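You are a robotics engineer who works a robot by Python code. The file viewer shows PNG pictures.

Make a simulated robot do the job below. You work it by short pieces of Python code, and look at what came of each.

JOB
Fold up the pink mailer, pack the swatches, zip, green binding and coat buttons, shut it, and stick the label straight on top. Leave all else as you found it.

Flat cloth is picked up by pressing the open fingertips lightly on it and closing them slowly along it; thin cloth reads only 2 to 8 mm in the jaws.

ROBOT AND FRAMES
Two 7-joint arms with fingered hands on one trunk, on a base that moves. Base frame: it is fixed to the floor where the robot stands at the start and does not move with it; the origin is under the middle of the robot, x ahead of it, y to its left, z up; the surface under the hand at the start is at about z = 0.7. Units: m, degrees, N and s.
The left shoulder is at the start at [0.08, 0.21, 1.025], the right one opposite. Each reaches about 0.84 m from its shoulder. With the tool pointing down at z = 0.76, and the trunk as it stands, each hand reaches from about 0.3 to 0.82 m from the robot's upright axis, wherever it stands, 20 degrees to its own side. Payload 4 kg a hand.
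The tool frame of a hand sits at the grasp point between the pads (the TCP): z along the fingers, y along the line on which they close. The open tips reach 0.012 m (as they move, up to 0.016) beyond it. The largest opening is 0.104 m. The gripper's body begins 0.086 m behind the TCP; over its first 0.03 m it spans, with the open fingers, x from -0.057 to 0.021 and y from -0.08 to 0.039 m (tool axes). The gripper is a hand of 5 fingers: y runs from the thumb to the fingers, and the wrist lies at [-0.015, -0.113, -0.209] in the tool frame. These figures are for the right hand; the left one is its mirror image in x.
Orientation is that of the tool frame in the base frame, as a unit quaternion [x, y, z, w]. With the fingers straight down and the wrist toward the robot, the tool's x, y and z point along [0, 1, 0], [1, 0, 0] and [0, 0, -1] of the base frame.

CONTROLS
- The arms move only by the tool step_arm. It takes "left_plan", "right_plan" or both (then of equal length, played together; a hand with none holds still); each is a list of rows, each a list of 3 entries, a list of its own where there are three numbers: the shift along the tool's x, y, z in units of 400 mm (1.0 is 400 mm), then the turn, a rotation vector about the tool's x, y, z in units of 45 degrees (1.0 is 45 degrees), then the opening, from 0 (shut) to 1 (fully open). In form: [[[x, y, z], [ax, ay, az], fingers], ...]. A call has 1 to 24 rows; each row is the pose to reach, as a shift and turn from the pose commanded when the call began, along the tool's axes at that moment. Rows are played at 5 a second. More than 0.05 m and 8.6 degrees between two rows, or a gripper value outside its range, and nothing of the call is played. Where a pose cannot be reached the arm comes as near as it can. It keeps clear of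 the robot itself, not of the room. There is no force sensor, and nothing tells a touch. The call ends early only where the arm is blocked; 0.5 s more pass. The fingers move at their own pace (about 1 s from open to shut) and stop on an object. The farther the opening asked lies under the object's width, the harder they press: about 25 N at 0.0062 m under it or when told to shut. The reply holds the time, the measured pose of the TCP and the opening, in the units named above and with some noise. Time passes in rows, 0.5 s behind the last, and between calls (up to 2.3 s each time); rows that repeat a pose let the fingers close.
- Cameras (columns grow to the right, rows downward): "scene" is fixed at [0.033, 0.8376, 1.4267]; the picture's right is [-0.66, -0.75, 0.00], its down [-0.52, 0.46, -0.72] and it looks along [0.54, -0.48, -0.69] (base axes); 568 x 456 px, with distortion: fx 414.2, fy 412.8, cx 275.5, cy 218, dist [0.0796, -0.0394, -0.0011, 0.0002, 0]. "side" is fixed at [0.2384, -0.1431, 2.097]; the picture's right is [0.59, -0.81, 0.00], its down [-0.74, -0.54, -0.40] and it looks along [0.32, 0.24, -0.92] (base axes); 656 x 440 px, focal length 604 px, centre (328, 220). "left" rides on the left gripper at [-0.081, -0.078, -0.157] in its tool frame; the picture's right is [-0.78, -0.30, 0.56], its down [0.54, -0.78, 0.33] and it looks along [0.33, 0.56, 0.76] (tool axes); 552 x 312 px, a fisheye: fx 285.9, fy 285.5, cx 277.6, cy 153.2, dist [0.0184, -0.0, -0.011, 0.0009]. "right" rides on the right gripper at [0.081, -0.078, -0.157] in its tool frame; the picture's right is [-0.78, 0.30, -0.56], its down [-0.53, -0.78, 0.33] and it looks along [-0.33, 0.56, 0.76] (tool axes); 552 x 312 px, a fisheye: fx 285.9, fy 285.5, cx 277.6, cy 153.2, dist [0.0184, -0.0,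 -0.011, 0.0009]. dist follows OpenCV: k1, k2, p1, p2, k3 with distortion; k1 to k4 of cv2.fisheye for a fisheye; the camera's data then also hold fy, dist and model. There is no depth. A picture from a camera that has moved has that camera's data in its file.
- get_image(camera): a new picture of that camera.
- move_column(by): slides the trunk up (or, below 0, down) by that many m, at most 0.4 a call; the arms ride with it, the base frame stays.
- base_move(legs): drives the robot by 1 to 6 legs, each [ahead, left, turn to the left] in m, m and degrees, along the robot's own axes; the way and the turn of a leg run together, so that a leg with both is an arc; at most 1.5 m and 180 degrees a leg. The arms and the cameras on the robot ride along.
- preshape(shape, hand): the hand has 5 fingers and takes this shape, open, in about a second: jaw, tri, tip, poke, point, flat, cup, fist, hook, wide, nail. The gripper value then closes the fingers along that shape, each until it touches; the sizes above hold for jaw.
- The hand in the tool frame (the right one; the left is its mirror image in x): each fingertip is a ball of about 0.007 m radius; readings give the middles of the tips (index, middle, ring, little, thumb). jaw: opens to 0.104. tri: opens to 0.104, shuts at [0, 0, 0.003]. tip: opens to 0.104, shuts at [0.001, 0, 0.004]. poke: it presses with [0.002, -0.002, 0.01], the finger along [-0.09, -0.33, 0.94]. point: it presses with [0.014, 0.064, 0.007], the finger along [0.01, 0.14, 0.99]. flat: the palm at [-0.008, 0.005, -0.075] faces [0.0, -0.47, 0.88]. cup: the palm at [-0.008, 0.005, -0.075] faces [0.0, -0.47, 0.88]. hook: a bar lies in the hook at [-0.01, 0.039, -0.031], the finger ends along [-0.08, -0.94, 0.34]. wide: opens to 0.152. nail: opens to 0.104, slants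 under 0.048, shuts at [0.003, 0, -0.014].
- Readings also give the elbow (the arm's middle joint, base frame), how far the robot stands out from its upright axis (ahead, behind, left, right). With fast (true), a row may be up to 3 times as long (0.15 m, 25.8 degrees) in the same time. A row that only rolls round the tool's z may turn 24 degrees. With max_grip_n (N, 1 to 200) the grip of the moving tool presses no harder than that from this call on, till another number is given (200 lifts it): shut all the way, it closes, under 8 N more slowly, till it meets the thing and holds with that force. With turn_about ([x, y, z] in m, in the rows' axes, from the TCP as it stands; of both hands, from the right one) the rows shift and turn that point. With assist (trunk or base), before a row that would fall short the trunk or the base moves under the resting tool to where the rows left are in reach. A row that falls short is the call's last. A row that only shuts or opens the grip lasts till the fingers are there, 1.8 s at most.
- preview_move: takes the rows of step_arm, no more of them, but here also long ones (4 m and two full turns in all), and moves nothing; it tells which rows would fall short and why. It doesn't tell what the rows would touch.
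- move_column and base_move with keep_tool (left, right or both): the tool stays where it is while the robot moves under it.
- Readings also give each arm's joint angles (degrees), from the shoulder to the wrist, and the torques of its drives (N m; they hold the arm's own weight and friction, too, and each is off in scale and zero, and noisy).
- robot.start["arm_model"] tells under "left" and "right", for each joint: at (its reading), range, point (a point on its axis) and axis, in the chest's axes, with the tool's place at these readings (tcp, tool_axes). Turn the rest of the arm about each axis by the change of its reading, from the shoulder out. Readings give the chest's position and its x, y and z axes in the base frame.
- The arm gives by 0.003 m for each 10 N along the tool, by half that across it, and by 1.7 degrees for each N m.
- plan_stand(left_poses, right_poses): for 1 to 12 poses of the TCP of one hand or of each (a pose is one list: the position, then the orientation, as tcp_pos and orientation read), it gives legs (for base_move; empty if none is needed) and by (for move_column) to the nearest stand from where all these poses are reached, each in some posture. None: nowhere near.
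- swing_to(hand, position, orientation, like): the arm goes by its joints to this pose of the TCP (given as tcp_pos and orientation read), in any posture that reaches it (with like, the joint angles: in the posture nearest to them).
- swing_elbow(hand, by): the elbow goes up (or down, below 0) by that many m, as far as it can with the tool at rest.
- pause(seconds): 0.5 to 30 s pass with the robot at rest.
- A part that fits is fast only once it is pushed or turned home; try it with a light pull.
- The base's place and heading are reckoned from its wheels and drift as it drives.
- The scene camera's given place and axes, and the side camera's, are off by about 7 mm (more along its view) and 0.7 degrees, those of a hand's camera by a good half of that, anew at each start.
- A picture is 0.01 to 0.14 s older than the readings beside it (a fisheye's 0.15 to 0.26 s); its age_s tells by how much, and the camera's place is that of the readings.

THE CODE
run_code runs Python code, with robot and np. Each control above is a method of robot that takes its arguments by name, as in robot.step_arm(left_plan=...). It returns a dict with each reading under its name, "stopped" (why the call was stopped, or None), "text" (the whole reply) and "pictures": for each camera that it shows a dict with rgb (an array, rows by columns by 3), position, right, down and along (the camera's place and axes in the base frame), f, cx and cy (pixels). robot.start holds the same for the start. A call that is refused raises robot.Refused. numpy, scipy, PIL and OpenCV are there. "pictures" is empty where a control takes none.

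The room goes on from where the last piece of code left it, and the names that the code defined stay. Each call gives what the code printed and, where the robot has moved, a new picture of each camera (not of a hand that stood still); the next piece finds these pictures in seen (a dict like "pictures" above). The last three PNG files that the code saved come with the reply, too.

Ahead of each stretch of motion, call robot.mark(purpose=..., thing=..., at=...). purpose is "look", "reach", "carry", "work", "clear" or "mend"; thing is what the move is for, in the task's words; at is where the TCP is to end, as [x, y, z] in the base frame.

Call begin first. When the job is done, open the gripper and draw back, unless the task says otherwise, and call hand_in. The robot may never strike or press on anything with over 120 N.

Request:
begin()

```text
The code runs in /workdir/runs/start0.
t: 0.0
left_tcp_pos: [0.404, 0.4329, 0.915]
left_orientation: [0.707, 0.708, -0.002, 0.0]
left_grip_width: 0.1034
left_shape: jaw
left_fingertips: [[-0.0062, 0.0584, 0.0035], [0.011, 0.0591, 0.0039], [0.0276, 0.0605, -0.0005], [0.043, 0.0569, -0.0192], [-0.0007, -0.0589, 0.0016]]
left_joint angles: [69.3, 58.8, -25.2, 105.6, 56.5, -115.3, -4.0]
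left_joint torques: [-0.29, 11.92, 2.78, 2.42, -0.03, 0.91, 0.03]
left_elbow: [0.16, 0.4455, 0.8519]
right_tcp_pos: [0.4235, 0.0535, 0.8938]
right_orientation: [0.707, 0.707, -0.001, 0.0]
right_grip_width: 0.1036
right_shape: jaw
right_fingertips: [[0.0061, 0.0579, 0.0032], [-0.0106, 0.0592, 0.004], [-0.0279, 0.0592, 0.0003], [-0.0436, 0.0577, -0.0195], [0.0002, -0.0588, 0.0019]]
right_joint angles: [-61.6, 53.9, 18.5, 102.4, -46.3, -115.3, 11.5]
right_joint torques: [-0.21, 11.84, -1.31, 2.05, -0.21, 0.81, 0.03]
right_elbow: [0.1833, -0.0022, 0.8323]
trunk travel left (down, up): [-0.4, 0.44]
robot x, y, heading: [0.0005, -0.0001, -0.1]
stands out: [0.501, 0.27, 0.517, 0.298]
chest position: [0.0016, 0.0009, 1.0261]
chest axes: [[1.0, 0.0, -0.0019], [0.0, 1.0, -0.0019], [0.0019, 0.0019, 1.0]]
at 0 s; pictures: scene, right, left, side
```

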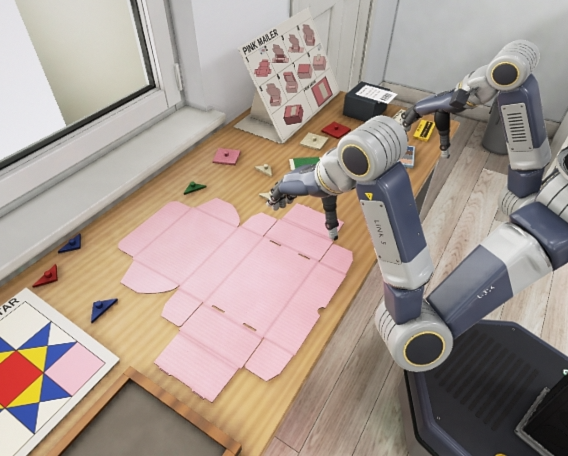

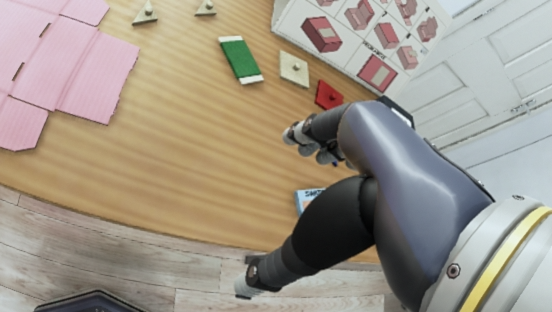

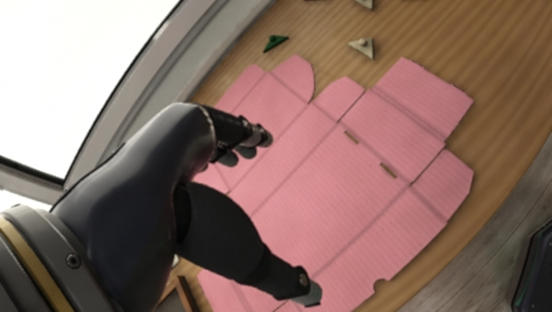

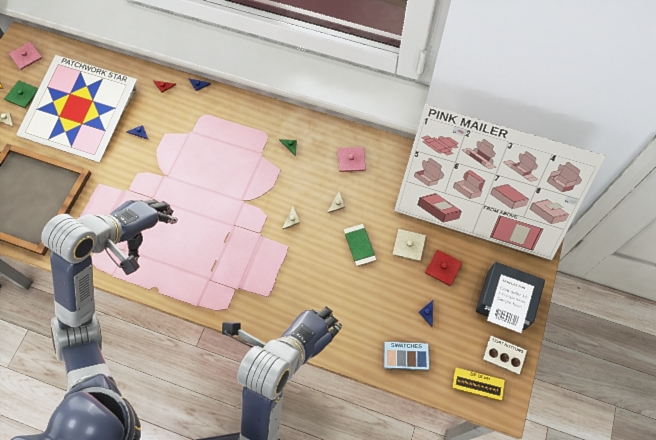

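```python
from PIL import Image
import cv2, json
st=robot.start
print(st.keys())
for k,v in st['pictures'].items():
    print(k,{a:(b if a!='rgb' else b.shape) for a,b in v.items()})
def crop(pic,box,s,name):
    im=Image.fromarray(pic['rgb'] if isinstance(pic,dict) else pic).crop(box)
    im=im.resize((int(im.width*s),int(im.height*s)),Image.LANCZOS); im.save(name); return im
P=st['pictures']
crop(P['side'],(385,90,615,270),5,'a.png')
crop(P['side'],(60,100,320,330),4.5,'b.png')
crop(P['scene'],(100,170,380,420),4,'c.png')
print(json.dumps(st['arm_model'],default=str))
```

```text
dict_keys(['stopped', 'text', 't', 'left_tcp_pos', 'left_orientation', 'left_grip_width', 'left_shape', 'left_fingertips', 'left_joint angles', 'left_joint torques', 'left_elbow', 'right_tcp_pos', 'right_orientation', 'right_grip_width', 'right_shape', 'right_fingertips', 'right_joint angles', 'right_joint torques', 'right_elbow', 'trunk travel left (down, up)', 'robot x, y, heading', 'stands out', 'chest position', 'chest axes', 'pictures', 'arm_model'])
scene {'position': array([0.033 , 0.8376, 1.4267]), 'right': array([-0.6641, -0.7476,  0.    ]), 'down': array([-0.516 ,  0.4584, -0.7236]), 'along': array([ 0.541 , -0.4806, -0.6902]), 'f': 414.2, 'cx': 275.5, 'cy': 218.0, 'fy': 412.8, 'dist': array([ 0.0796, -0.0394, -0.0011,  0.0002,  0.    ]), 'model': 'radial', 'age_s': 0.026, 'rgb': (456, 568, 3)}
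right {'position': array([0.3458, 0.1357, 1.0518]), 'right': array([ 0.2968, -0.7763,  0.5562]), 'down': array([-0.7767, -0.5351, -0.3322]), 'along': array([ 0.5555, -0.3333, -0.7617]), 'f': 285.9, 'cx': 277.6, 'cy': 153.2, 'fy': 285.5, 'dist': array([ 0.0184, -0.    , -0.011 ,  0.0009]), 'model': 'fisheye', 'age_s': 0.211, 'rgb': (312, 552, 3)}
left {'position': array([0.3256, 0.3523, 1.0728]), 'right': array([-0.2966, -0.7765, -0.5558]), 'down': array([-0.7773,  0.5344, -0.3319]), 'along': array([ 0.5548,  0.3336, -0.7621]), 'f': 285.9, 'cx': 277.6, 'cy': 153.2, 'fy': 285.5, 'dist': array([ 0.0184, -0.    , -0.011 ,  0.0009]), 'model': 'fisheye', 'age_s': 0.235, 'rgb': (312, 552, 3)}
side {'position': array([ 0.2384, -0.1431,  2.097 ]), 'right': array([ 0.592 , -0.8059,  0.    ]), 'down': array([-0.7383, -0.5423, -0.401 ]), 'along': array([ 0.3231,  0.2374, -0.9161]), 'f': 604.4, 'cx': 328.0, 'cy': 220.0, 'age_s': 0.047, 'rgb': (440, 656, 3)}
{"left": {"at": [69.34, 58.83, -25.21, 105.6, 56.5, -115.33, -3.99], "range": [[-107.0, 107.0], [-66.0, 124.0], [-147.0, 147.0], [2.0, 147.0], [-164.0, 164.0], [-115.0, 115.0], [-172.0, 172.0]], "point": [[0.0779, 0.2079, 0.0706], [0.078, 0.2081, 0.0006], [0.1053, 0.2802, -0.0458], [0.1576, 0.4428, -0.1695], [0.1929, 0.4316, -0.0787], [0.2868, 0.444, 0.102], [0.3291, 0.4441, 0.0462]], "axis": [[-0.0019, -0.0019, 1.0], [0.9357, -0.3528, 0.0012], [-0.3029, -0.8016, 0.5156], [0.7695, -0.5248, -0.3639], [-0.4601, -0.0605, -0.8858], [0.0554, -0.9977, 0.0393], [-0.6041, -0.0022, 0.7969]], "slides": [false, false, false, false, false, false, false], "tcp": [0.4008, 0.4295, -0.107], "tool_axes": [[0.0001, 1.0, 0.0028], [1.0, -0.0001, 0.0028], [0.0028, 0.0028, -1.0]]}, "right": {"at": [-61.62, 53.91, 18.5, 102.41, -46.26, -115.31, 11.53],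 "range": [[-107.0, 107.0], [-66.0, 124.0], [-147.0, 147.0], [2.0, 147.0], [-164.0, 164.0], [-115.0, 115.0], [-172.0, 172.0]], "point": [[0.0779, -0.2121, 0.0699], [0.078, -0.2119, -0.0001], [0.1127, -0.1478, -0.053], [0.1827, -0.0051, -0.1916], [0.2158, -0.0033, -0.0993], [0.3072, 0.0331, 0.0794], [0.3495, 0.0332, 0.0236]], "axis": [[0.0019, 0.0019, -1.0], [0.8798, -0.4753, 0.0008], [0.3852, 0.7121, -0.587], [0.746, -0.6147, -0.2561], [0.4478, 0.1784, 0.8762], [0.1596, -0.9801, 0.1179], [0.6039, 0.0024, -0.797]], "slides": [false, false, false, false, false, false, false], "tcp": [0.4212, 0.0487, -0.1295], "tool_axes": [[-0.0002, 1.0, 0.0029], [1.0, 0.0002, 0.0027], [0.0027, 0.0029, -1.0]]}}
at 0 s; pictures: a.png, b.png, c.png
```

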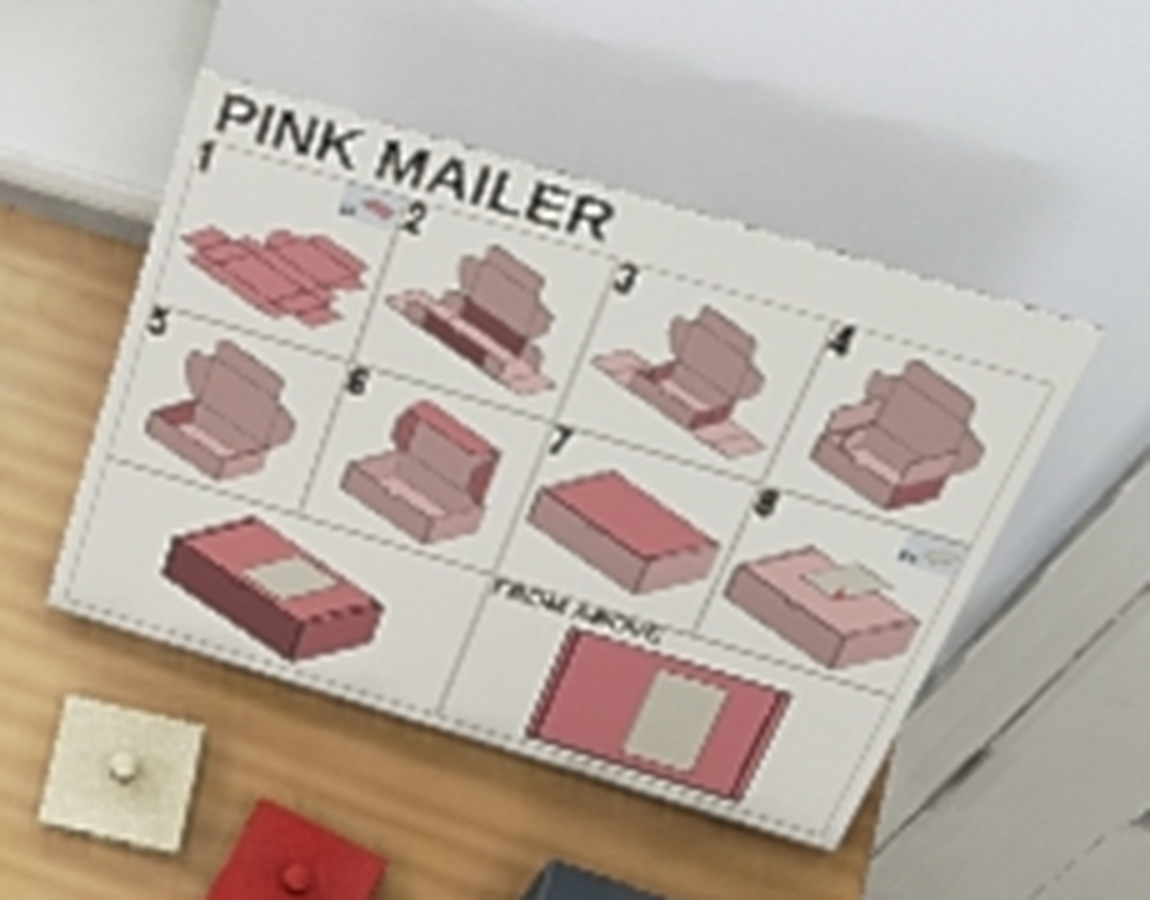

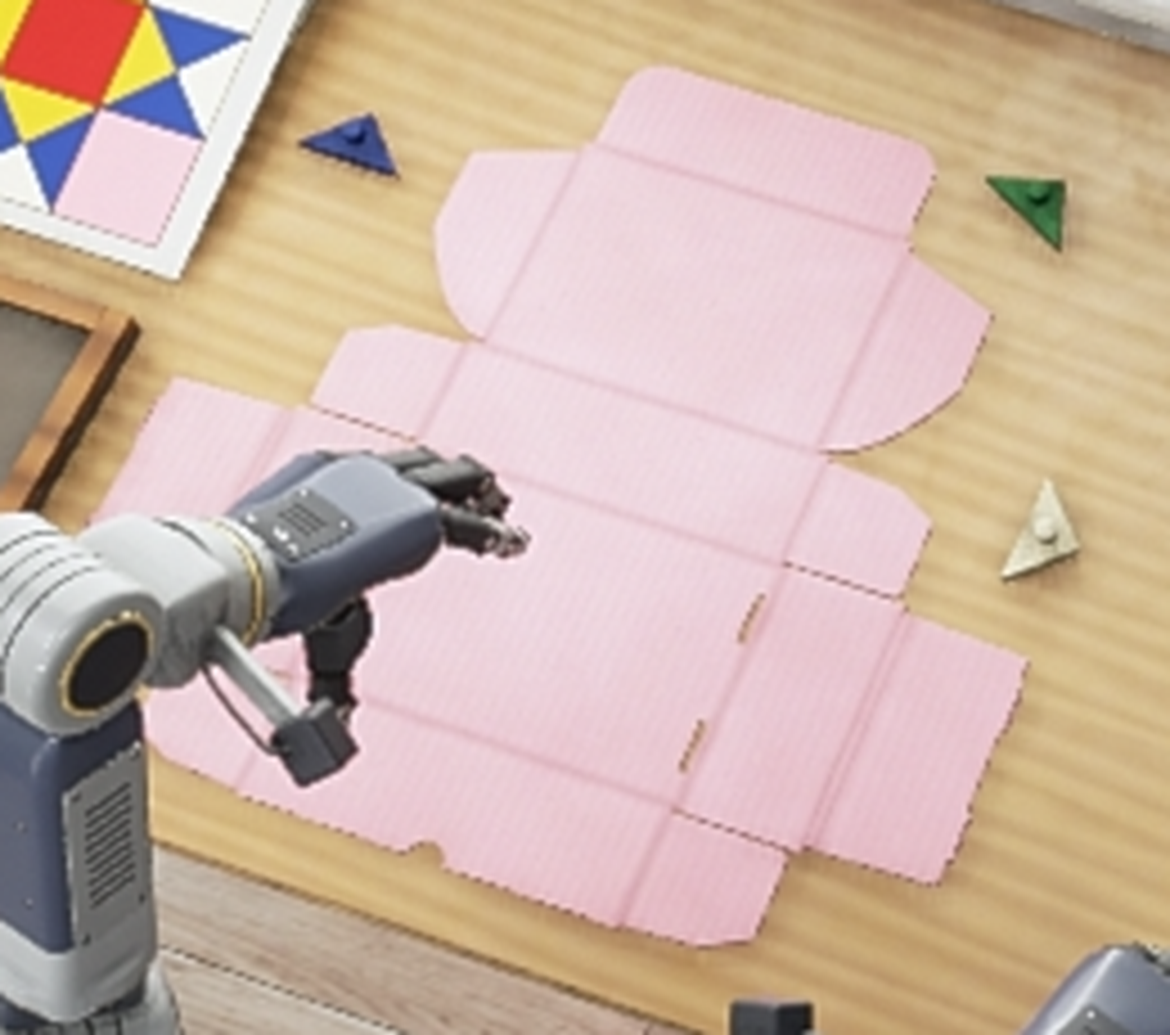

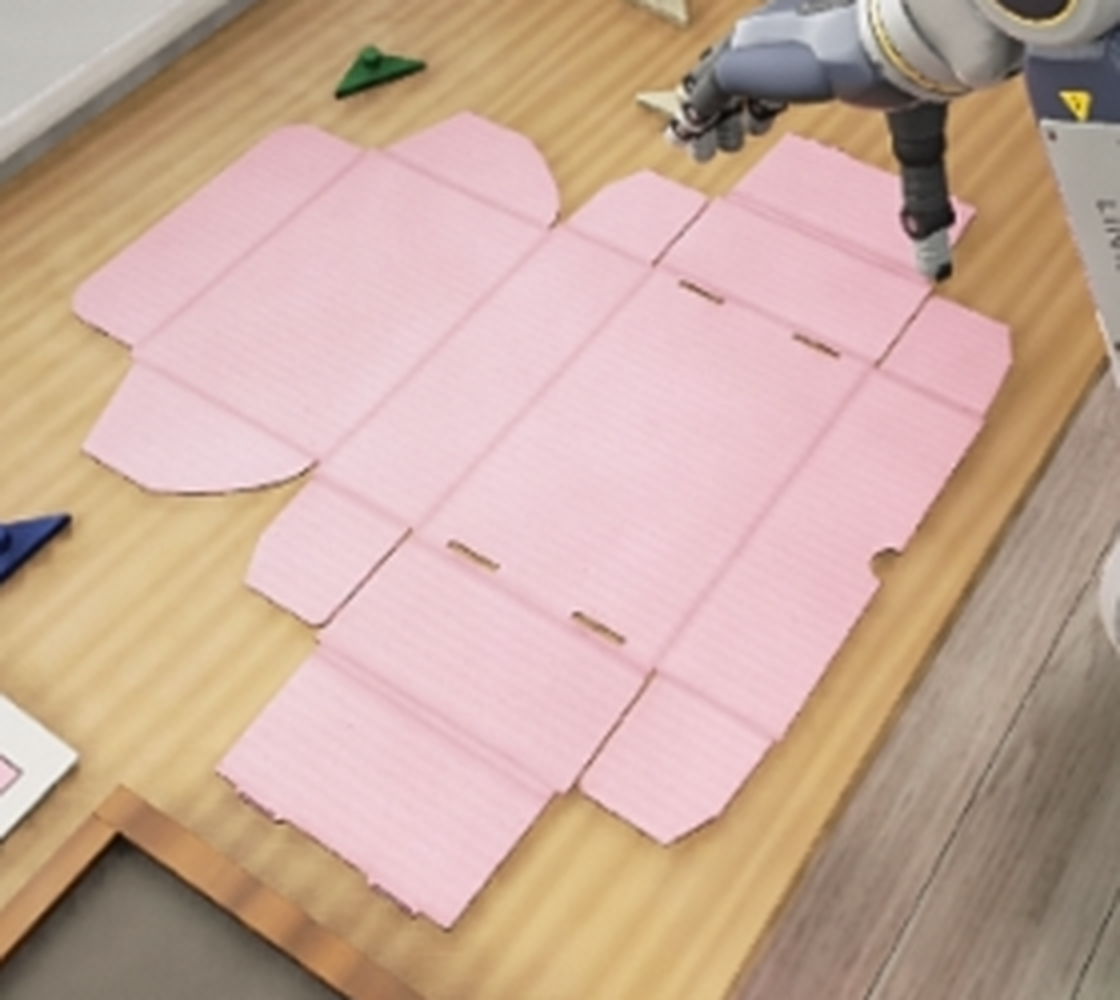

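```python
def grab(cam,n=1):
    ims=[]
    for i in range(n):
        r=robot.get_image(camera=cam); p=r['pictures'][cam]; ims.append(p['rgb'].astype(np.float32))
    p=dict(p); p['rgb']=np.clip(np.mean(ims,0)+0.5,0,255).astype(np.uint8); 
    return p
P0={c:grab(c,6) for c in ['scene','side','left','right']}
r=robot.get_image(camera='side'); print(r['text'])
crop(P0['side'],(330,190,570,420),5,'a.png')
crop(P0['scene'],(225,0,455,180),5,'b.png')
crop(P0['right'],(200,0,460,130),5,'c.png')
```

```text
taken
at 0 s; pictures: a.png, b.png, c.png
```

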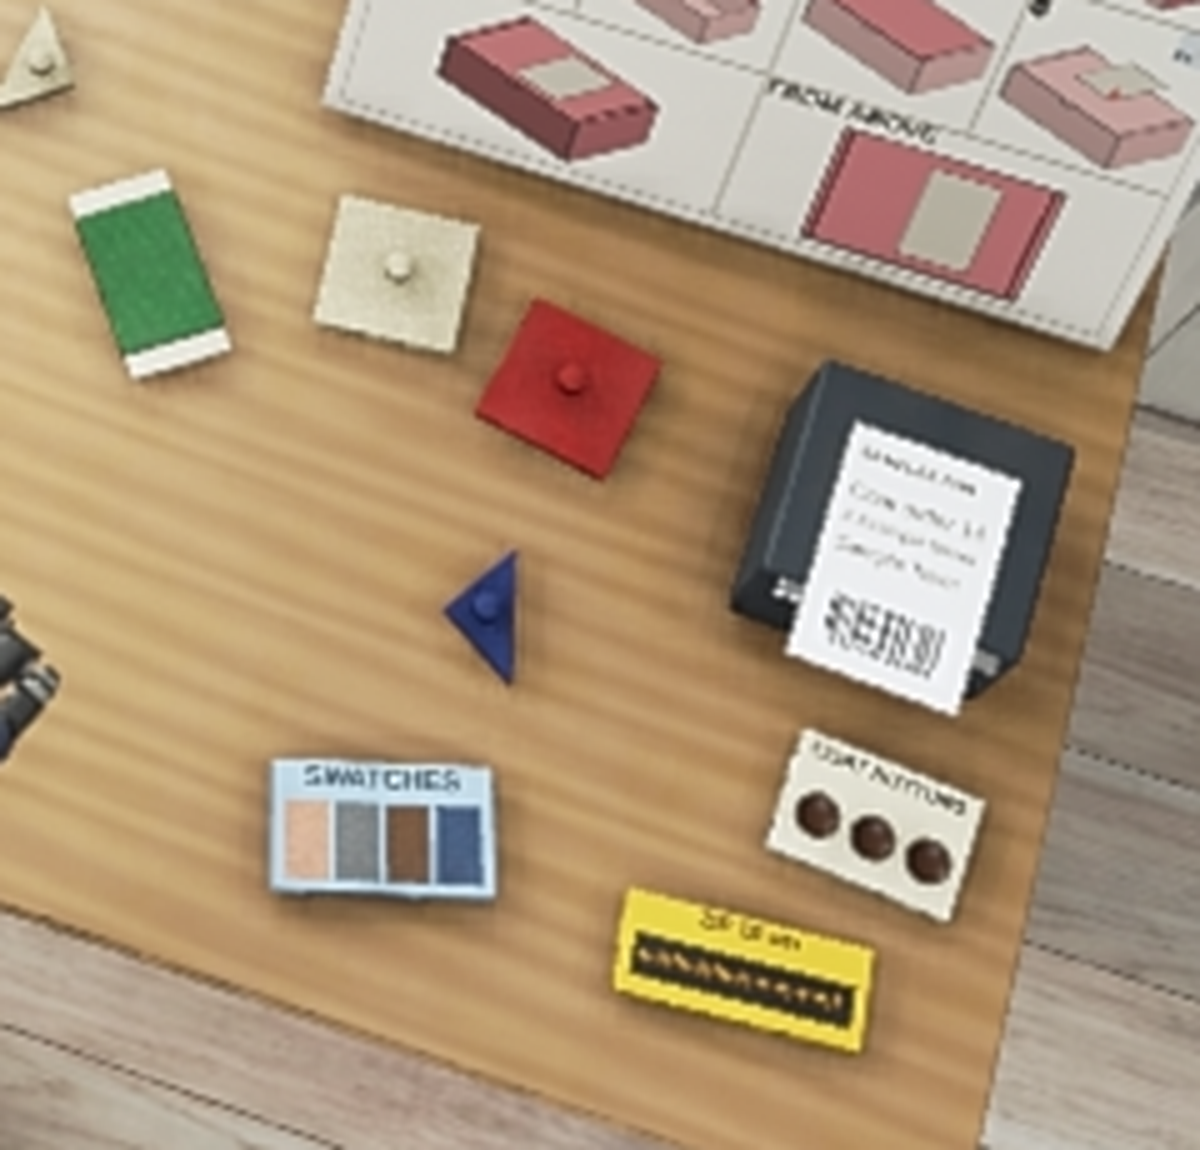

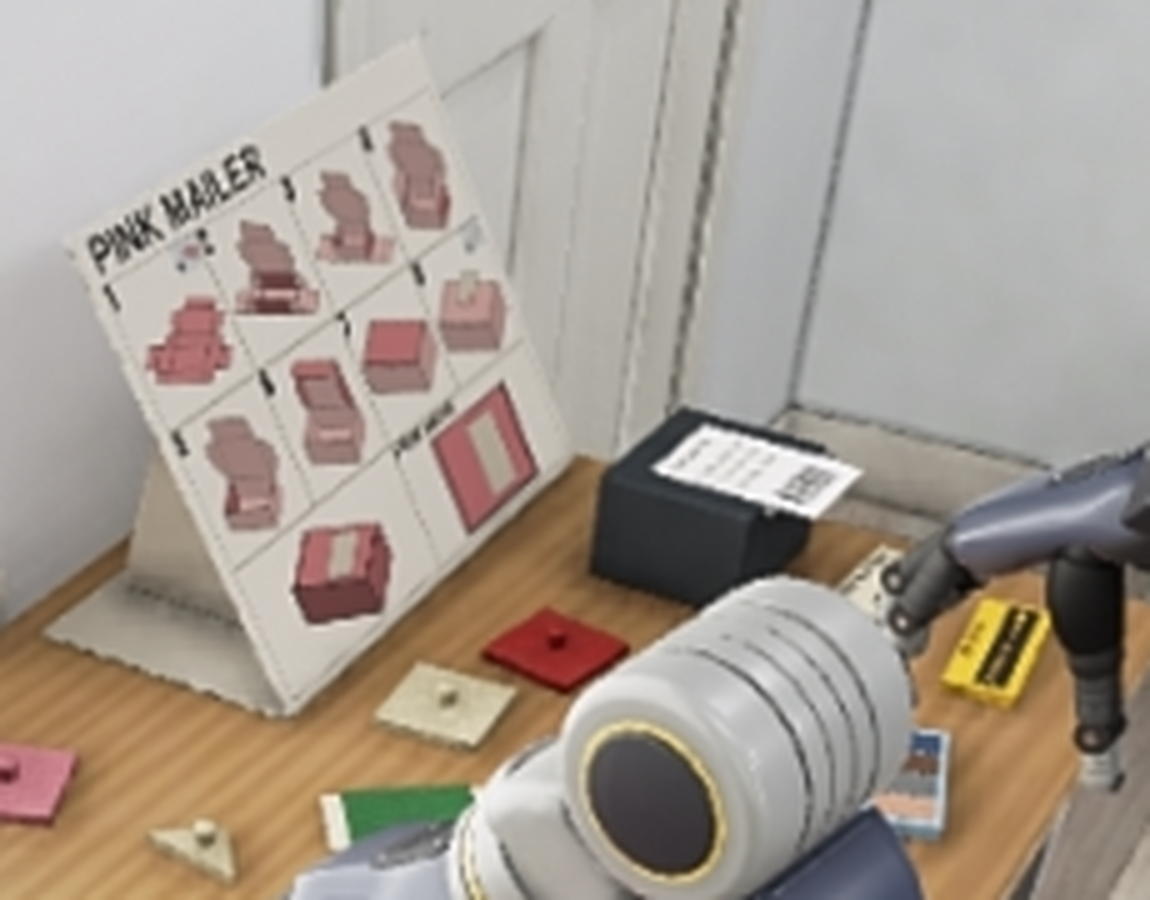

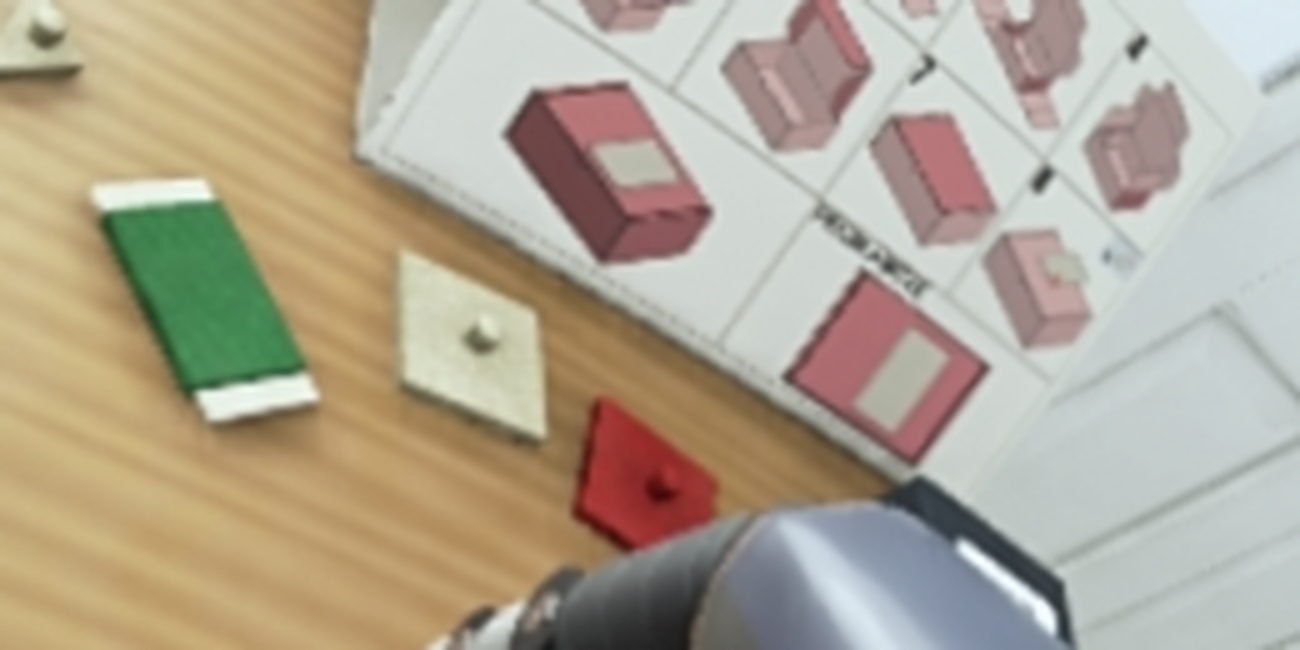

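```python
from scipy.spatial.transform import Rotation as Rot
from scipy.optimize import least_squares
from PIL import ImageDraw
def camR(p):
    R=np.array([p['right'],p['down'],p['along']],float)
    u,s,vt=np.linalg.svd(R); return u@vt
def proj(p,X):
    X=np.asarray(X,float); sh=X.shape[:-1]; X=X.reshape(-1,3)
    c=(X-p['position'])@camR(p).T
    fx=p['f']; fy=p.get('fy',fx); m=p.get('model')
    if m=='fisheye':
        r=np.hypot(c[:,0],c[:,1])+1e-12; th=np.arctan2(r,c[:,2]); k=p['dist']
        td=th*(1+k[0]*th**2+k[1]*th**4+k[2]*th**6+k[3]*th**8)
        x=c[:,0]/r*td; y=c[:,1]/r*td
        bad=th>1.45; x[bad]=1e3
    else:
        z=np.maximum(c[:,2],1e-6); x=c[:,0]/z; y=c[:,1]/z
        if m=='radial':
            k1,k2,p1,p2,k3=p['dist']; r2=x*x+y*y; f=1+k1*r2+k2*r2**2+k3*r2**3
            bad=r2>1.5
            x,y=x*f+2*p1*x*y+p2*(r2+2*x*x), y*f+p1*(r2+2*y*y)+2*p2*x*y
            x[bad]=1e3
    return np.stack([fx*x+p['cx'],fy*y+p['cy']],-1).reshape(sh+(2,))
def ray(p,uv):
    fx=p['f']; fy=p.get('fy',fx); m=p.get('model')
    x=(uv[0]-p['cx'])/fx; y=(uv[1]-p['cy'])/fy
    if m=='fisheye':
        td=np.hypot(x,y)+1e-12; th=td; k=p['dist']
        for i in range(30): th=td/(1+k[0]*th**2+k[1]*th**4+k[2]*th**6+k[3]*th**8)
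        d=np.array([x/td*np.sin(th),y/td*np.sin(th),np.cos(th)])
    else:
        if m=='radial':
            k1,k2,p1,p2,k3=p['dist']; x0,y0=x,y
            for i in range(30):
                r2=x*x+y*y; f=1+k1*r2+k2*r2**2+k3*r2**3
                x,y=(x0-2*p1*x*y-p2*(r2+2*x*x))/f,(y0-p1*(r2+2*y*y)-2*p2*x*y)/f
        d=np.array([x,y,1.]); d/=np.linalg.norm(d)
    return camR(p).T@d
def onz(p,uv,z):
    d=ray(p,uv); return p['position']+d*(z-p['position'][2])/d[2]
def tri(obs):
    A=np.zeros((3,3)); b=np.zeros(3)
    for p,uv in obs:
        d=ray(p,uv); M=np.eye(3)-np.outer(d,d); A+=M; b+=M@p['position']
    X=np.linalg.solve(A,b); return X,[np.round(proj(p,X)-uv,1) for p,uv in obs]
def ortho(p,xr,yr,z,res=0.0005,name=None,grid=0.05):
    # up = +x, left = +y
    xs=np.arange(xr[1],xr[0],-res); ys=np.arange(yr[1],yr[0],-res)
    X=np.stack(np.broadcast_arrays(xs[:,None],ys[None,:],z),-1)
    uv=proj(p,X).astype(np.float32)
    im=cv2.remap(p['rgb'],uv[...,0],uv[...,1],cv2.INTER_CUBIC)
    I=Image.fromarray(im); d=ImageDraw.Draw(I)
    if grid:
        for x in np.arange(np.ceil(xr[0]/grid)*grid,xr[1],grid):
            d.text((2,(xr[1]-x)/res-5),'%.2f'%x,fill=(0,0,255))
            for y in np.arange(np.ceil(yr[0]/grid)*grid,yr[1],grid):
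                u,v=(yr[1]-y)/res,(xr[1]-x)/res
                d.line([u-4,v,u+4,v],fill=(0,0,255)); d.line([u,v-4,u,v+4],fill=(0,0,255))
        for y in np.arange(np.ceil(yr[0]/grid)*grid,yr[1],grid): d.text(((yr[1]-y)/res-10,2),'%.2f'%y,fill=(0,0,255))
    if name: I.save(name)
    return I
ortho(P0['side'],(0.3,1.0),(-0.45,0.95),0.7,0.001,'a.png')
ortho(P0['scene'],(0.35,0.9),(0.15,0.75),0.7,0.0005,'b.png')
ortho(P0['left'],(0.35,0.9),(0.15,0.75),0.7,0.0005,'c.png')
```

```text
at 0 s; pictures: a.png, b.png, c.png
```

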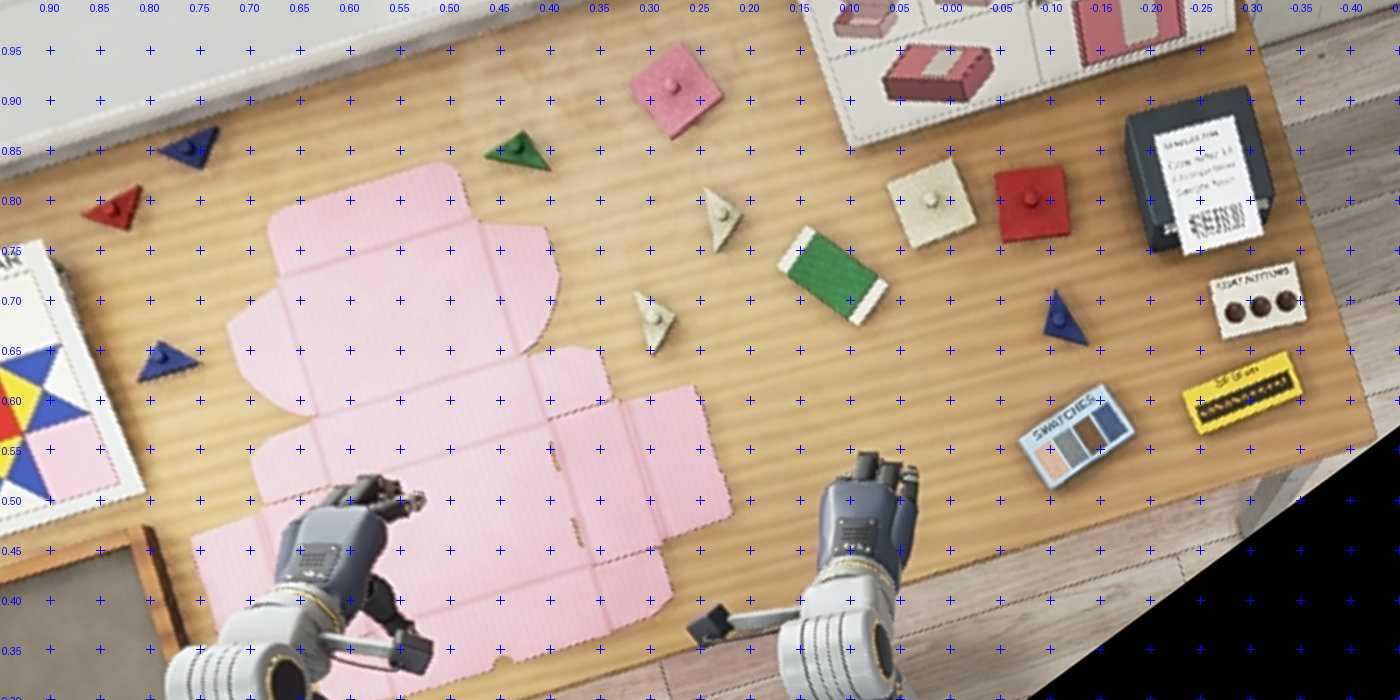

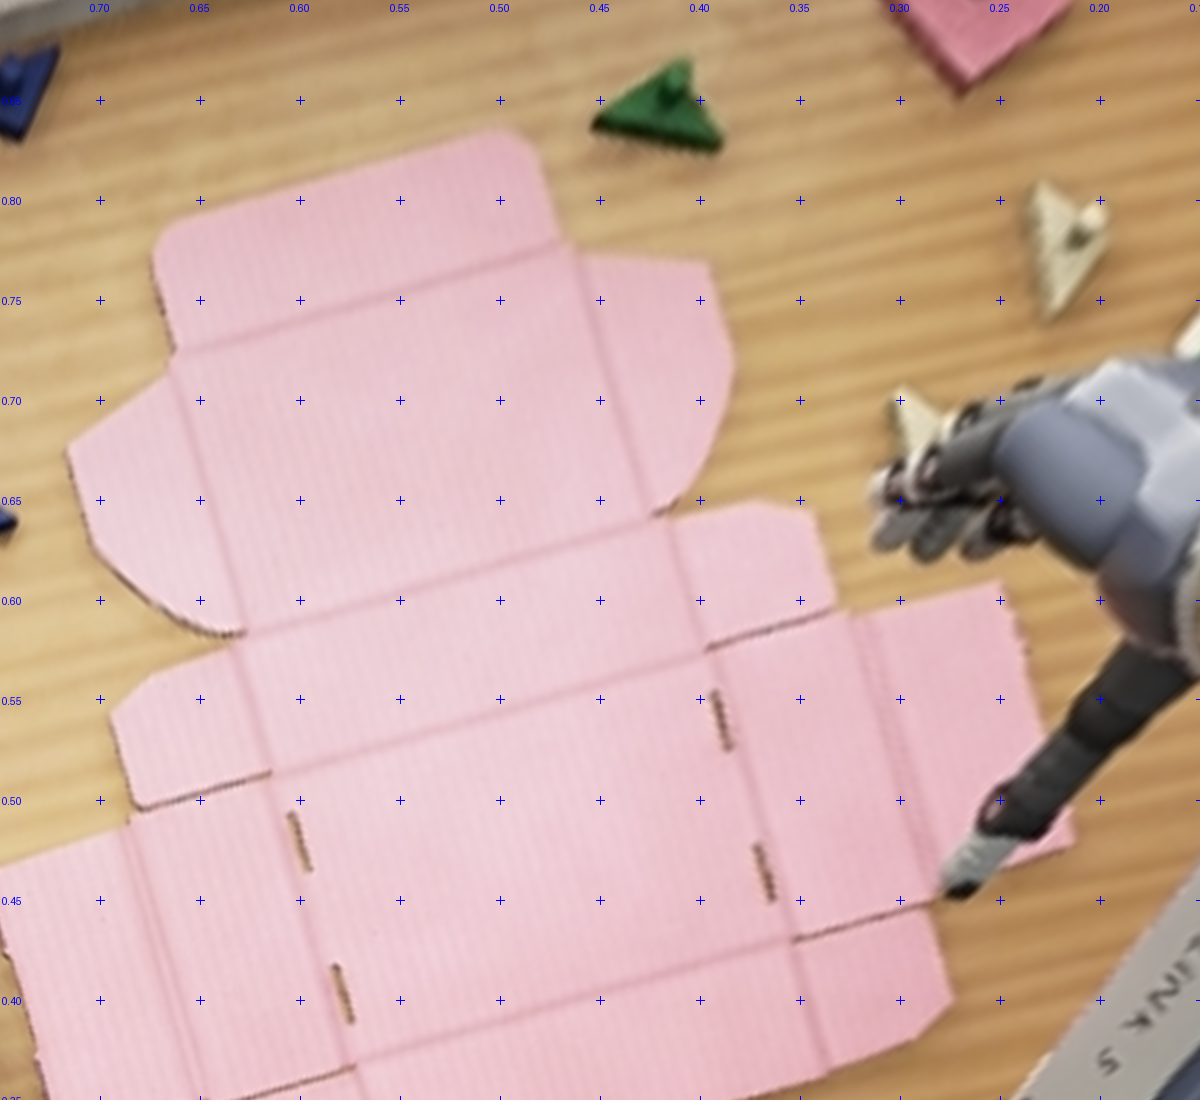

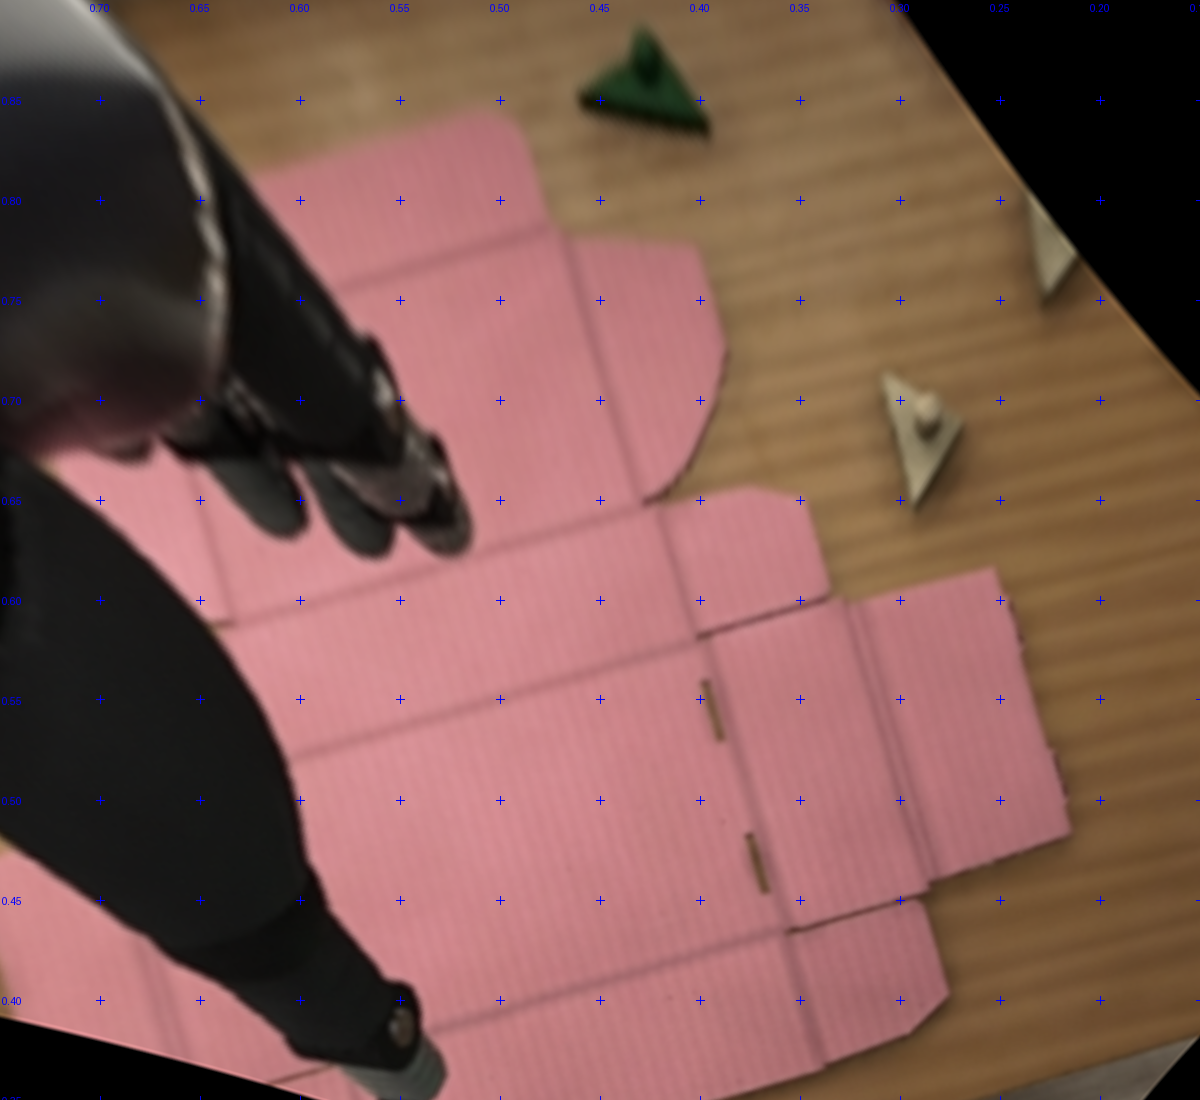

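```python
def frame(o,yaw):
    T=np.eye(4); T[:3,:3]=Rot.from_euler('z',yaw,degrees=True).as_matrix(); T[:3,3]=o; return T
def tf(T,X): return np.asarray(X,float)@T[:3,:3].T+T[:3,3]
def orthoT(p,T,xr,yr,z=0,res=0.0005,name=None,grid=0.05,gain=None):
    xs=np.arange(xr[1],xr[0],-res); ys=np.arange(yr[1],yr[0],-res)
    X=tf(T,np.stack(np.broadcast_arrays(xs[:,None],ys[None,:],float(z)),-1))
    uv=proj(p,X).astype(np.float32)
    im=cv2.remap(p['rgb'],uv[...,0],uv[...,1],cv2.INTER_CUBIC)
    if gain: im=np.clip((im.astype(float)-gain[0])*gain[1],0,255).astype(np.uint8)
    I=Image.fromarray(im); d=ImageDraw.Draw(I)
    if grid:
        for x in np.arange(np.ceil(xr[0]/grid)*grid,xr[1],grid):
            d.text((2,(xr[1]-x)/res-5),'%.2f'%x,fill=(0,0,255))
            for y in np.arange(np.ceil(yr[0]/grid)*grid,yr[1],grid):
                u,v=(yr[1]-y)/res,(xr[1]-x)/res
                d.line([u-3,v,u+3,v],fill=(0,0,255)); d.line([u,v-3,u,v+3],fill=(0,0,255))
        for y in np.arange(np.ceil(yr[0]/grid)*grid,yr[1],grid): d.text(((yr[1]-y)/res-10,2),'%.2f'%y,fill=(0,0,255))
    if name: I.save(name)
    return I
TB=frame([0.477,0.484,0.70],16.3)
for c,n in zip(['side','scene','left'],'abc'):
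    orthoT(P0[c],TB,(-0.2,0.4),(-0.3,0.3),0,0.0005,n+'.png')
```

```text
at 0 s; pictures: a.png, b.png, c.png
```

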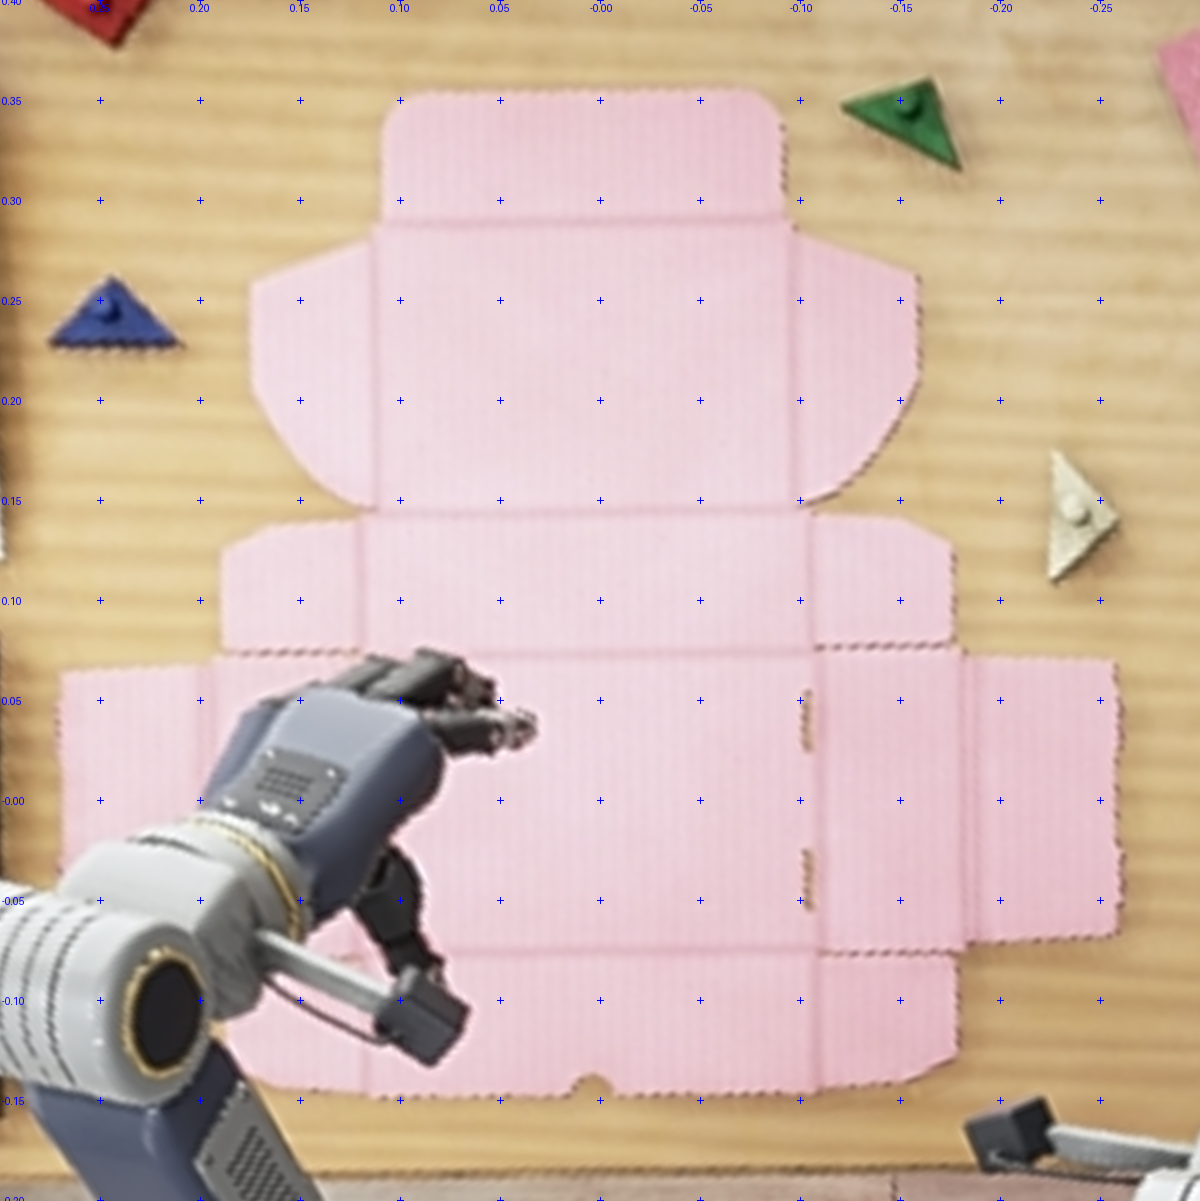

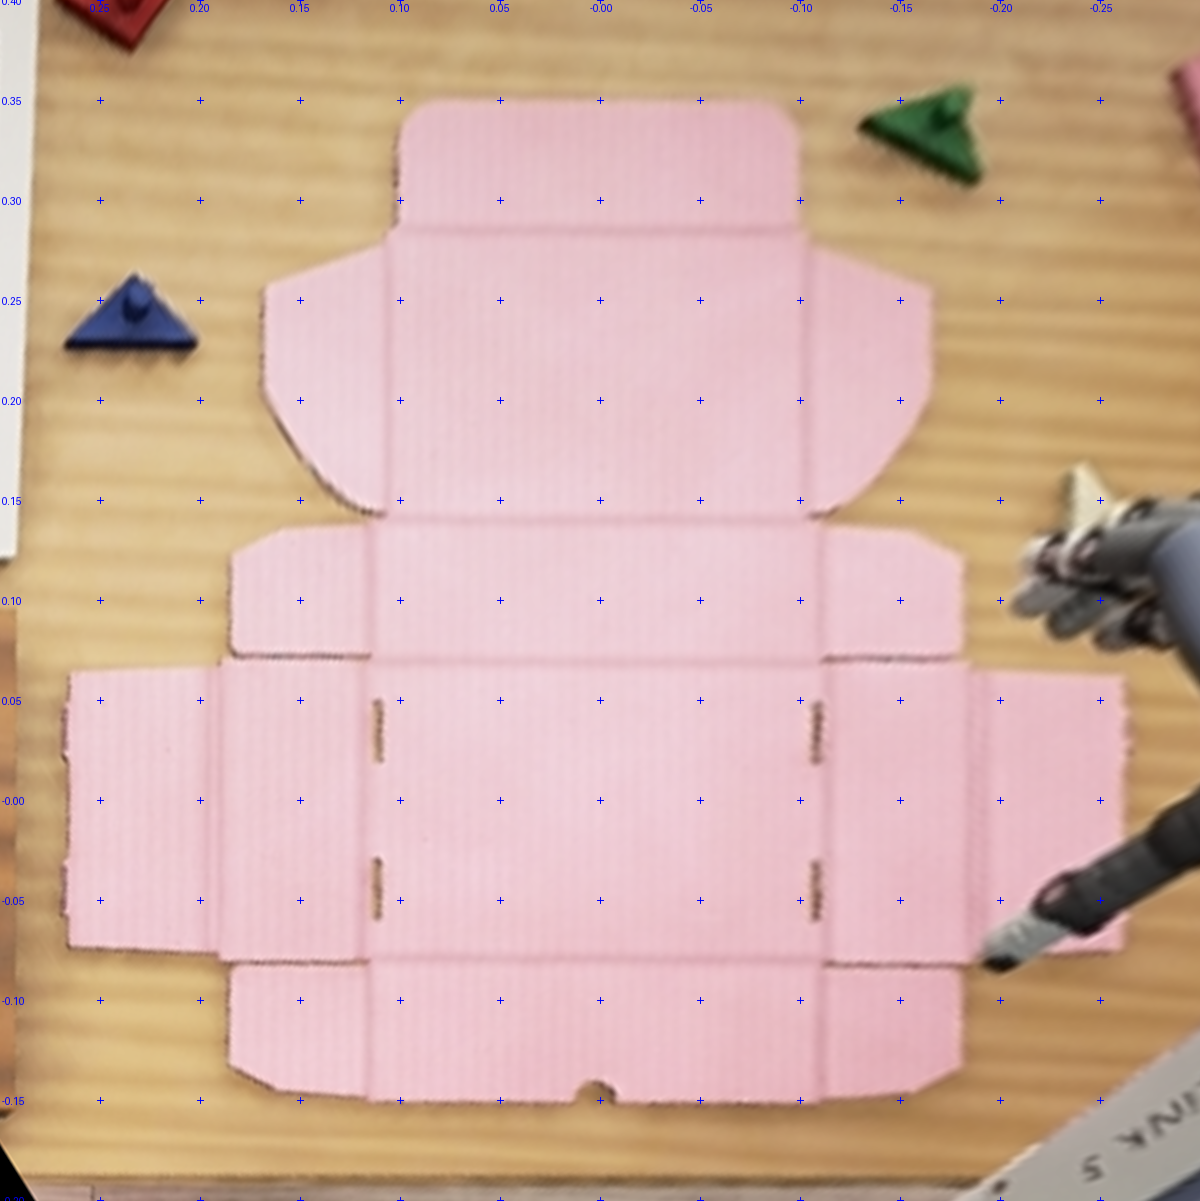

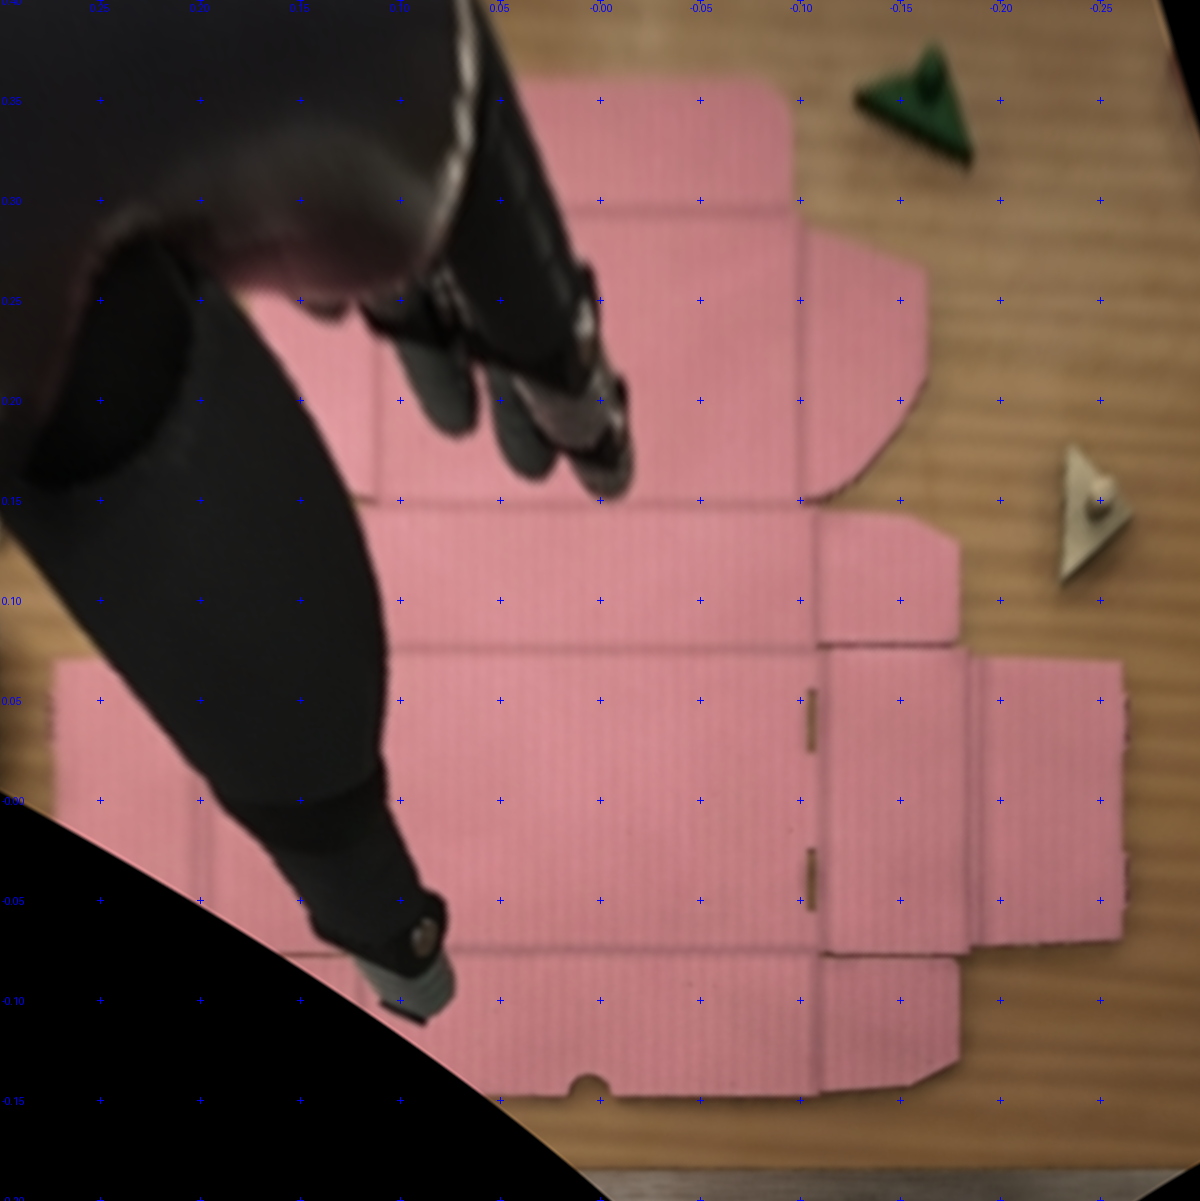

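```python
def sheet(items,name,cols=None):
    W=sum(i.width for i in items); H=max(i.height for i in items)
    S=Image.new('RGB',(W,H)); x=0
    for i in items: S.paste(i,(x,0)); x+=i.width
    S.save(name); return S
def cr(p,box,s,gamma=1.0):
    a=p['rgb'] if isinstance(p,dict) else p
    if gamma!=1: a=(255*(a/255.)**gamma).astype(np.uint8)
    im=Image.fromarray(a).crop(tuple(int(b) for b in box)); return im.resize((int(im.width*s),int(im.height*s)),Image.BICUBIC)
sheet([cr(P0['right'],(220,95,400,312),4,0.6),cr(P0['left'],(170,95,340,312),4,0.6)],'a.png')
sheet([cr(P0['scene'],(255,140,375,250),7,0.7),cr(P0['scene'],(385,60,505,170),7,0.7)],'b.png')
sheet([cr(P0['side'],(85,185,195,290),7,0.7),cr(P0['side'],(215,295,350,400),7,0.7)],'c.png')
```

```text
at 0 s; pictures: a.png, b.png, c.png
```

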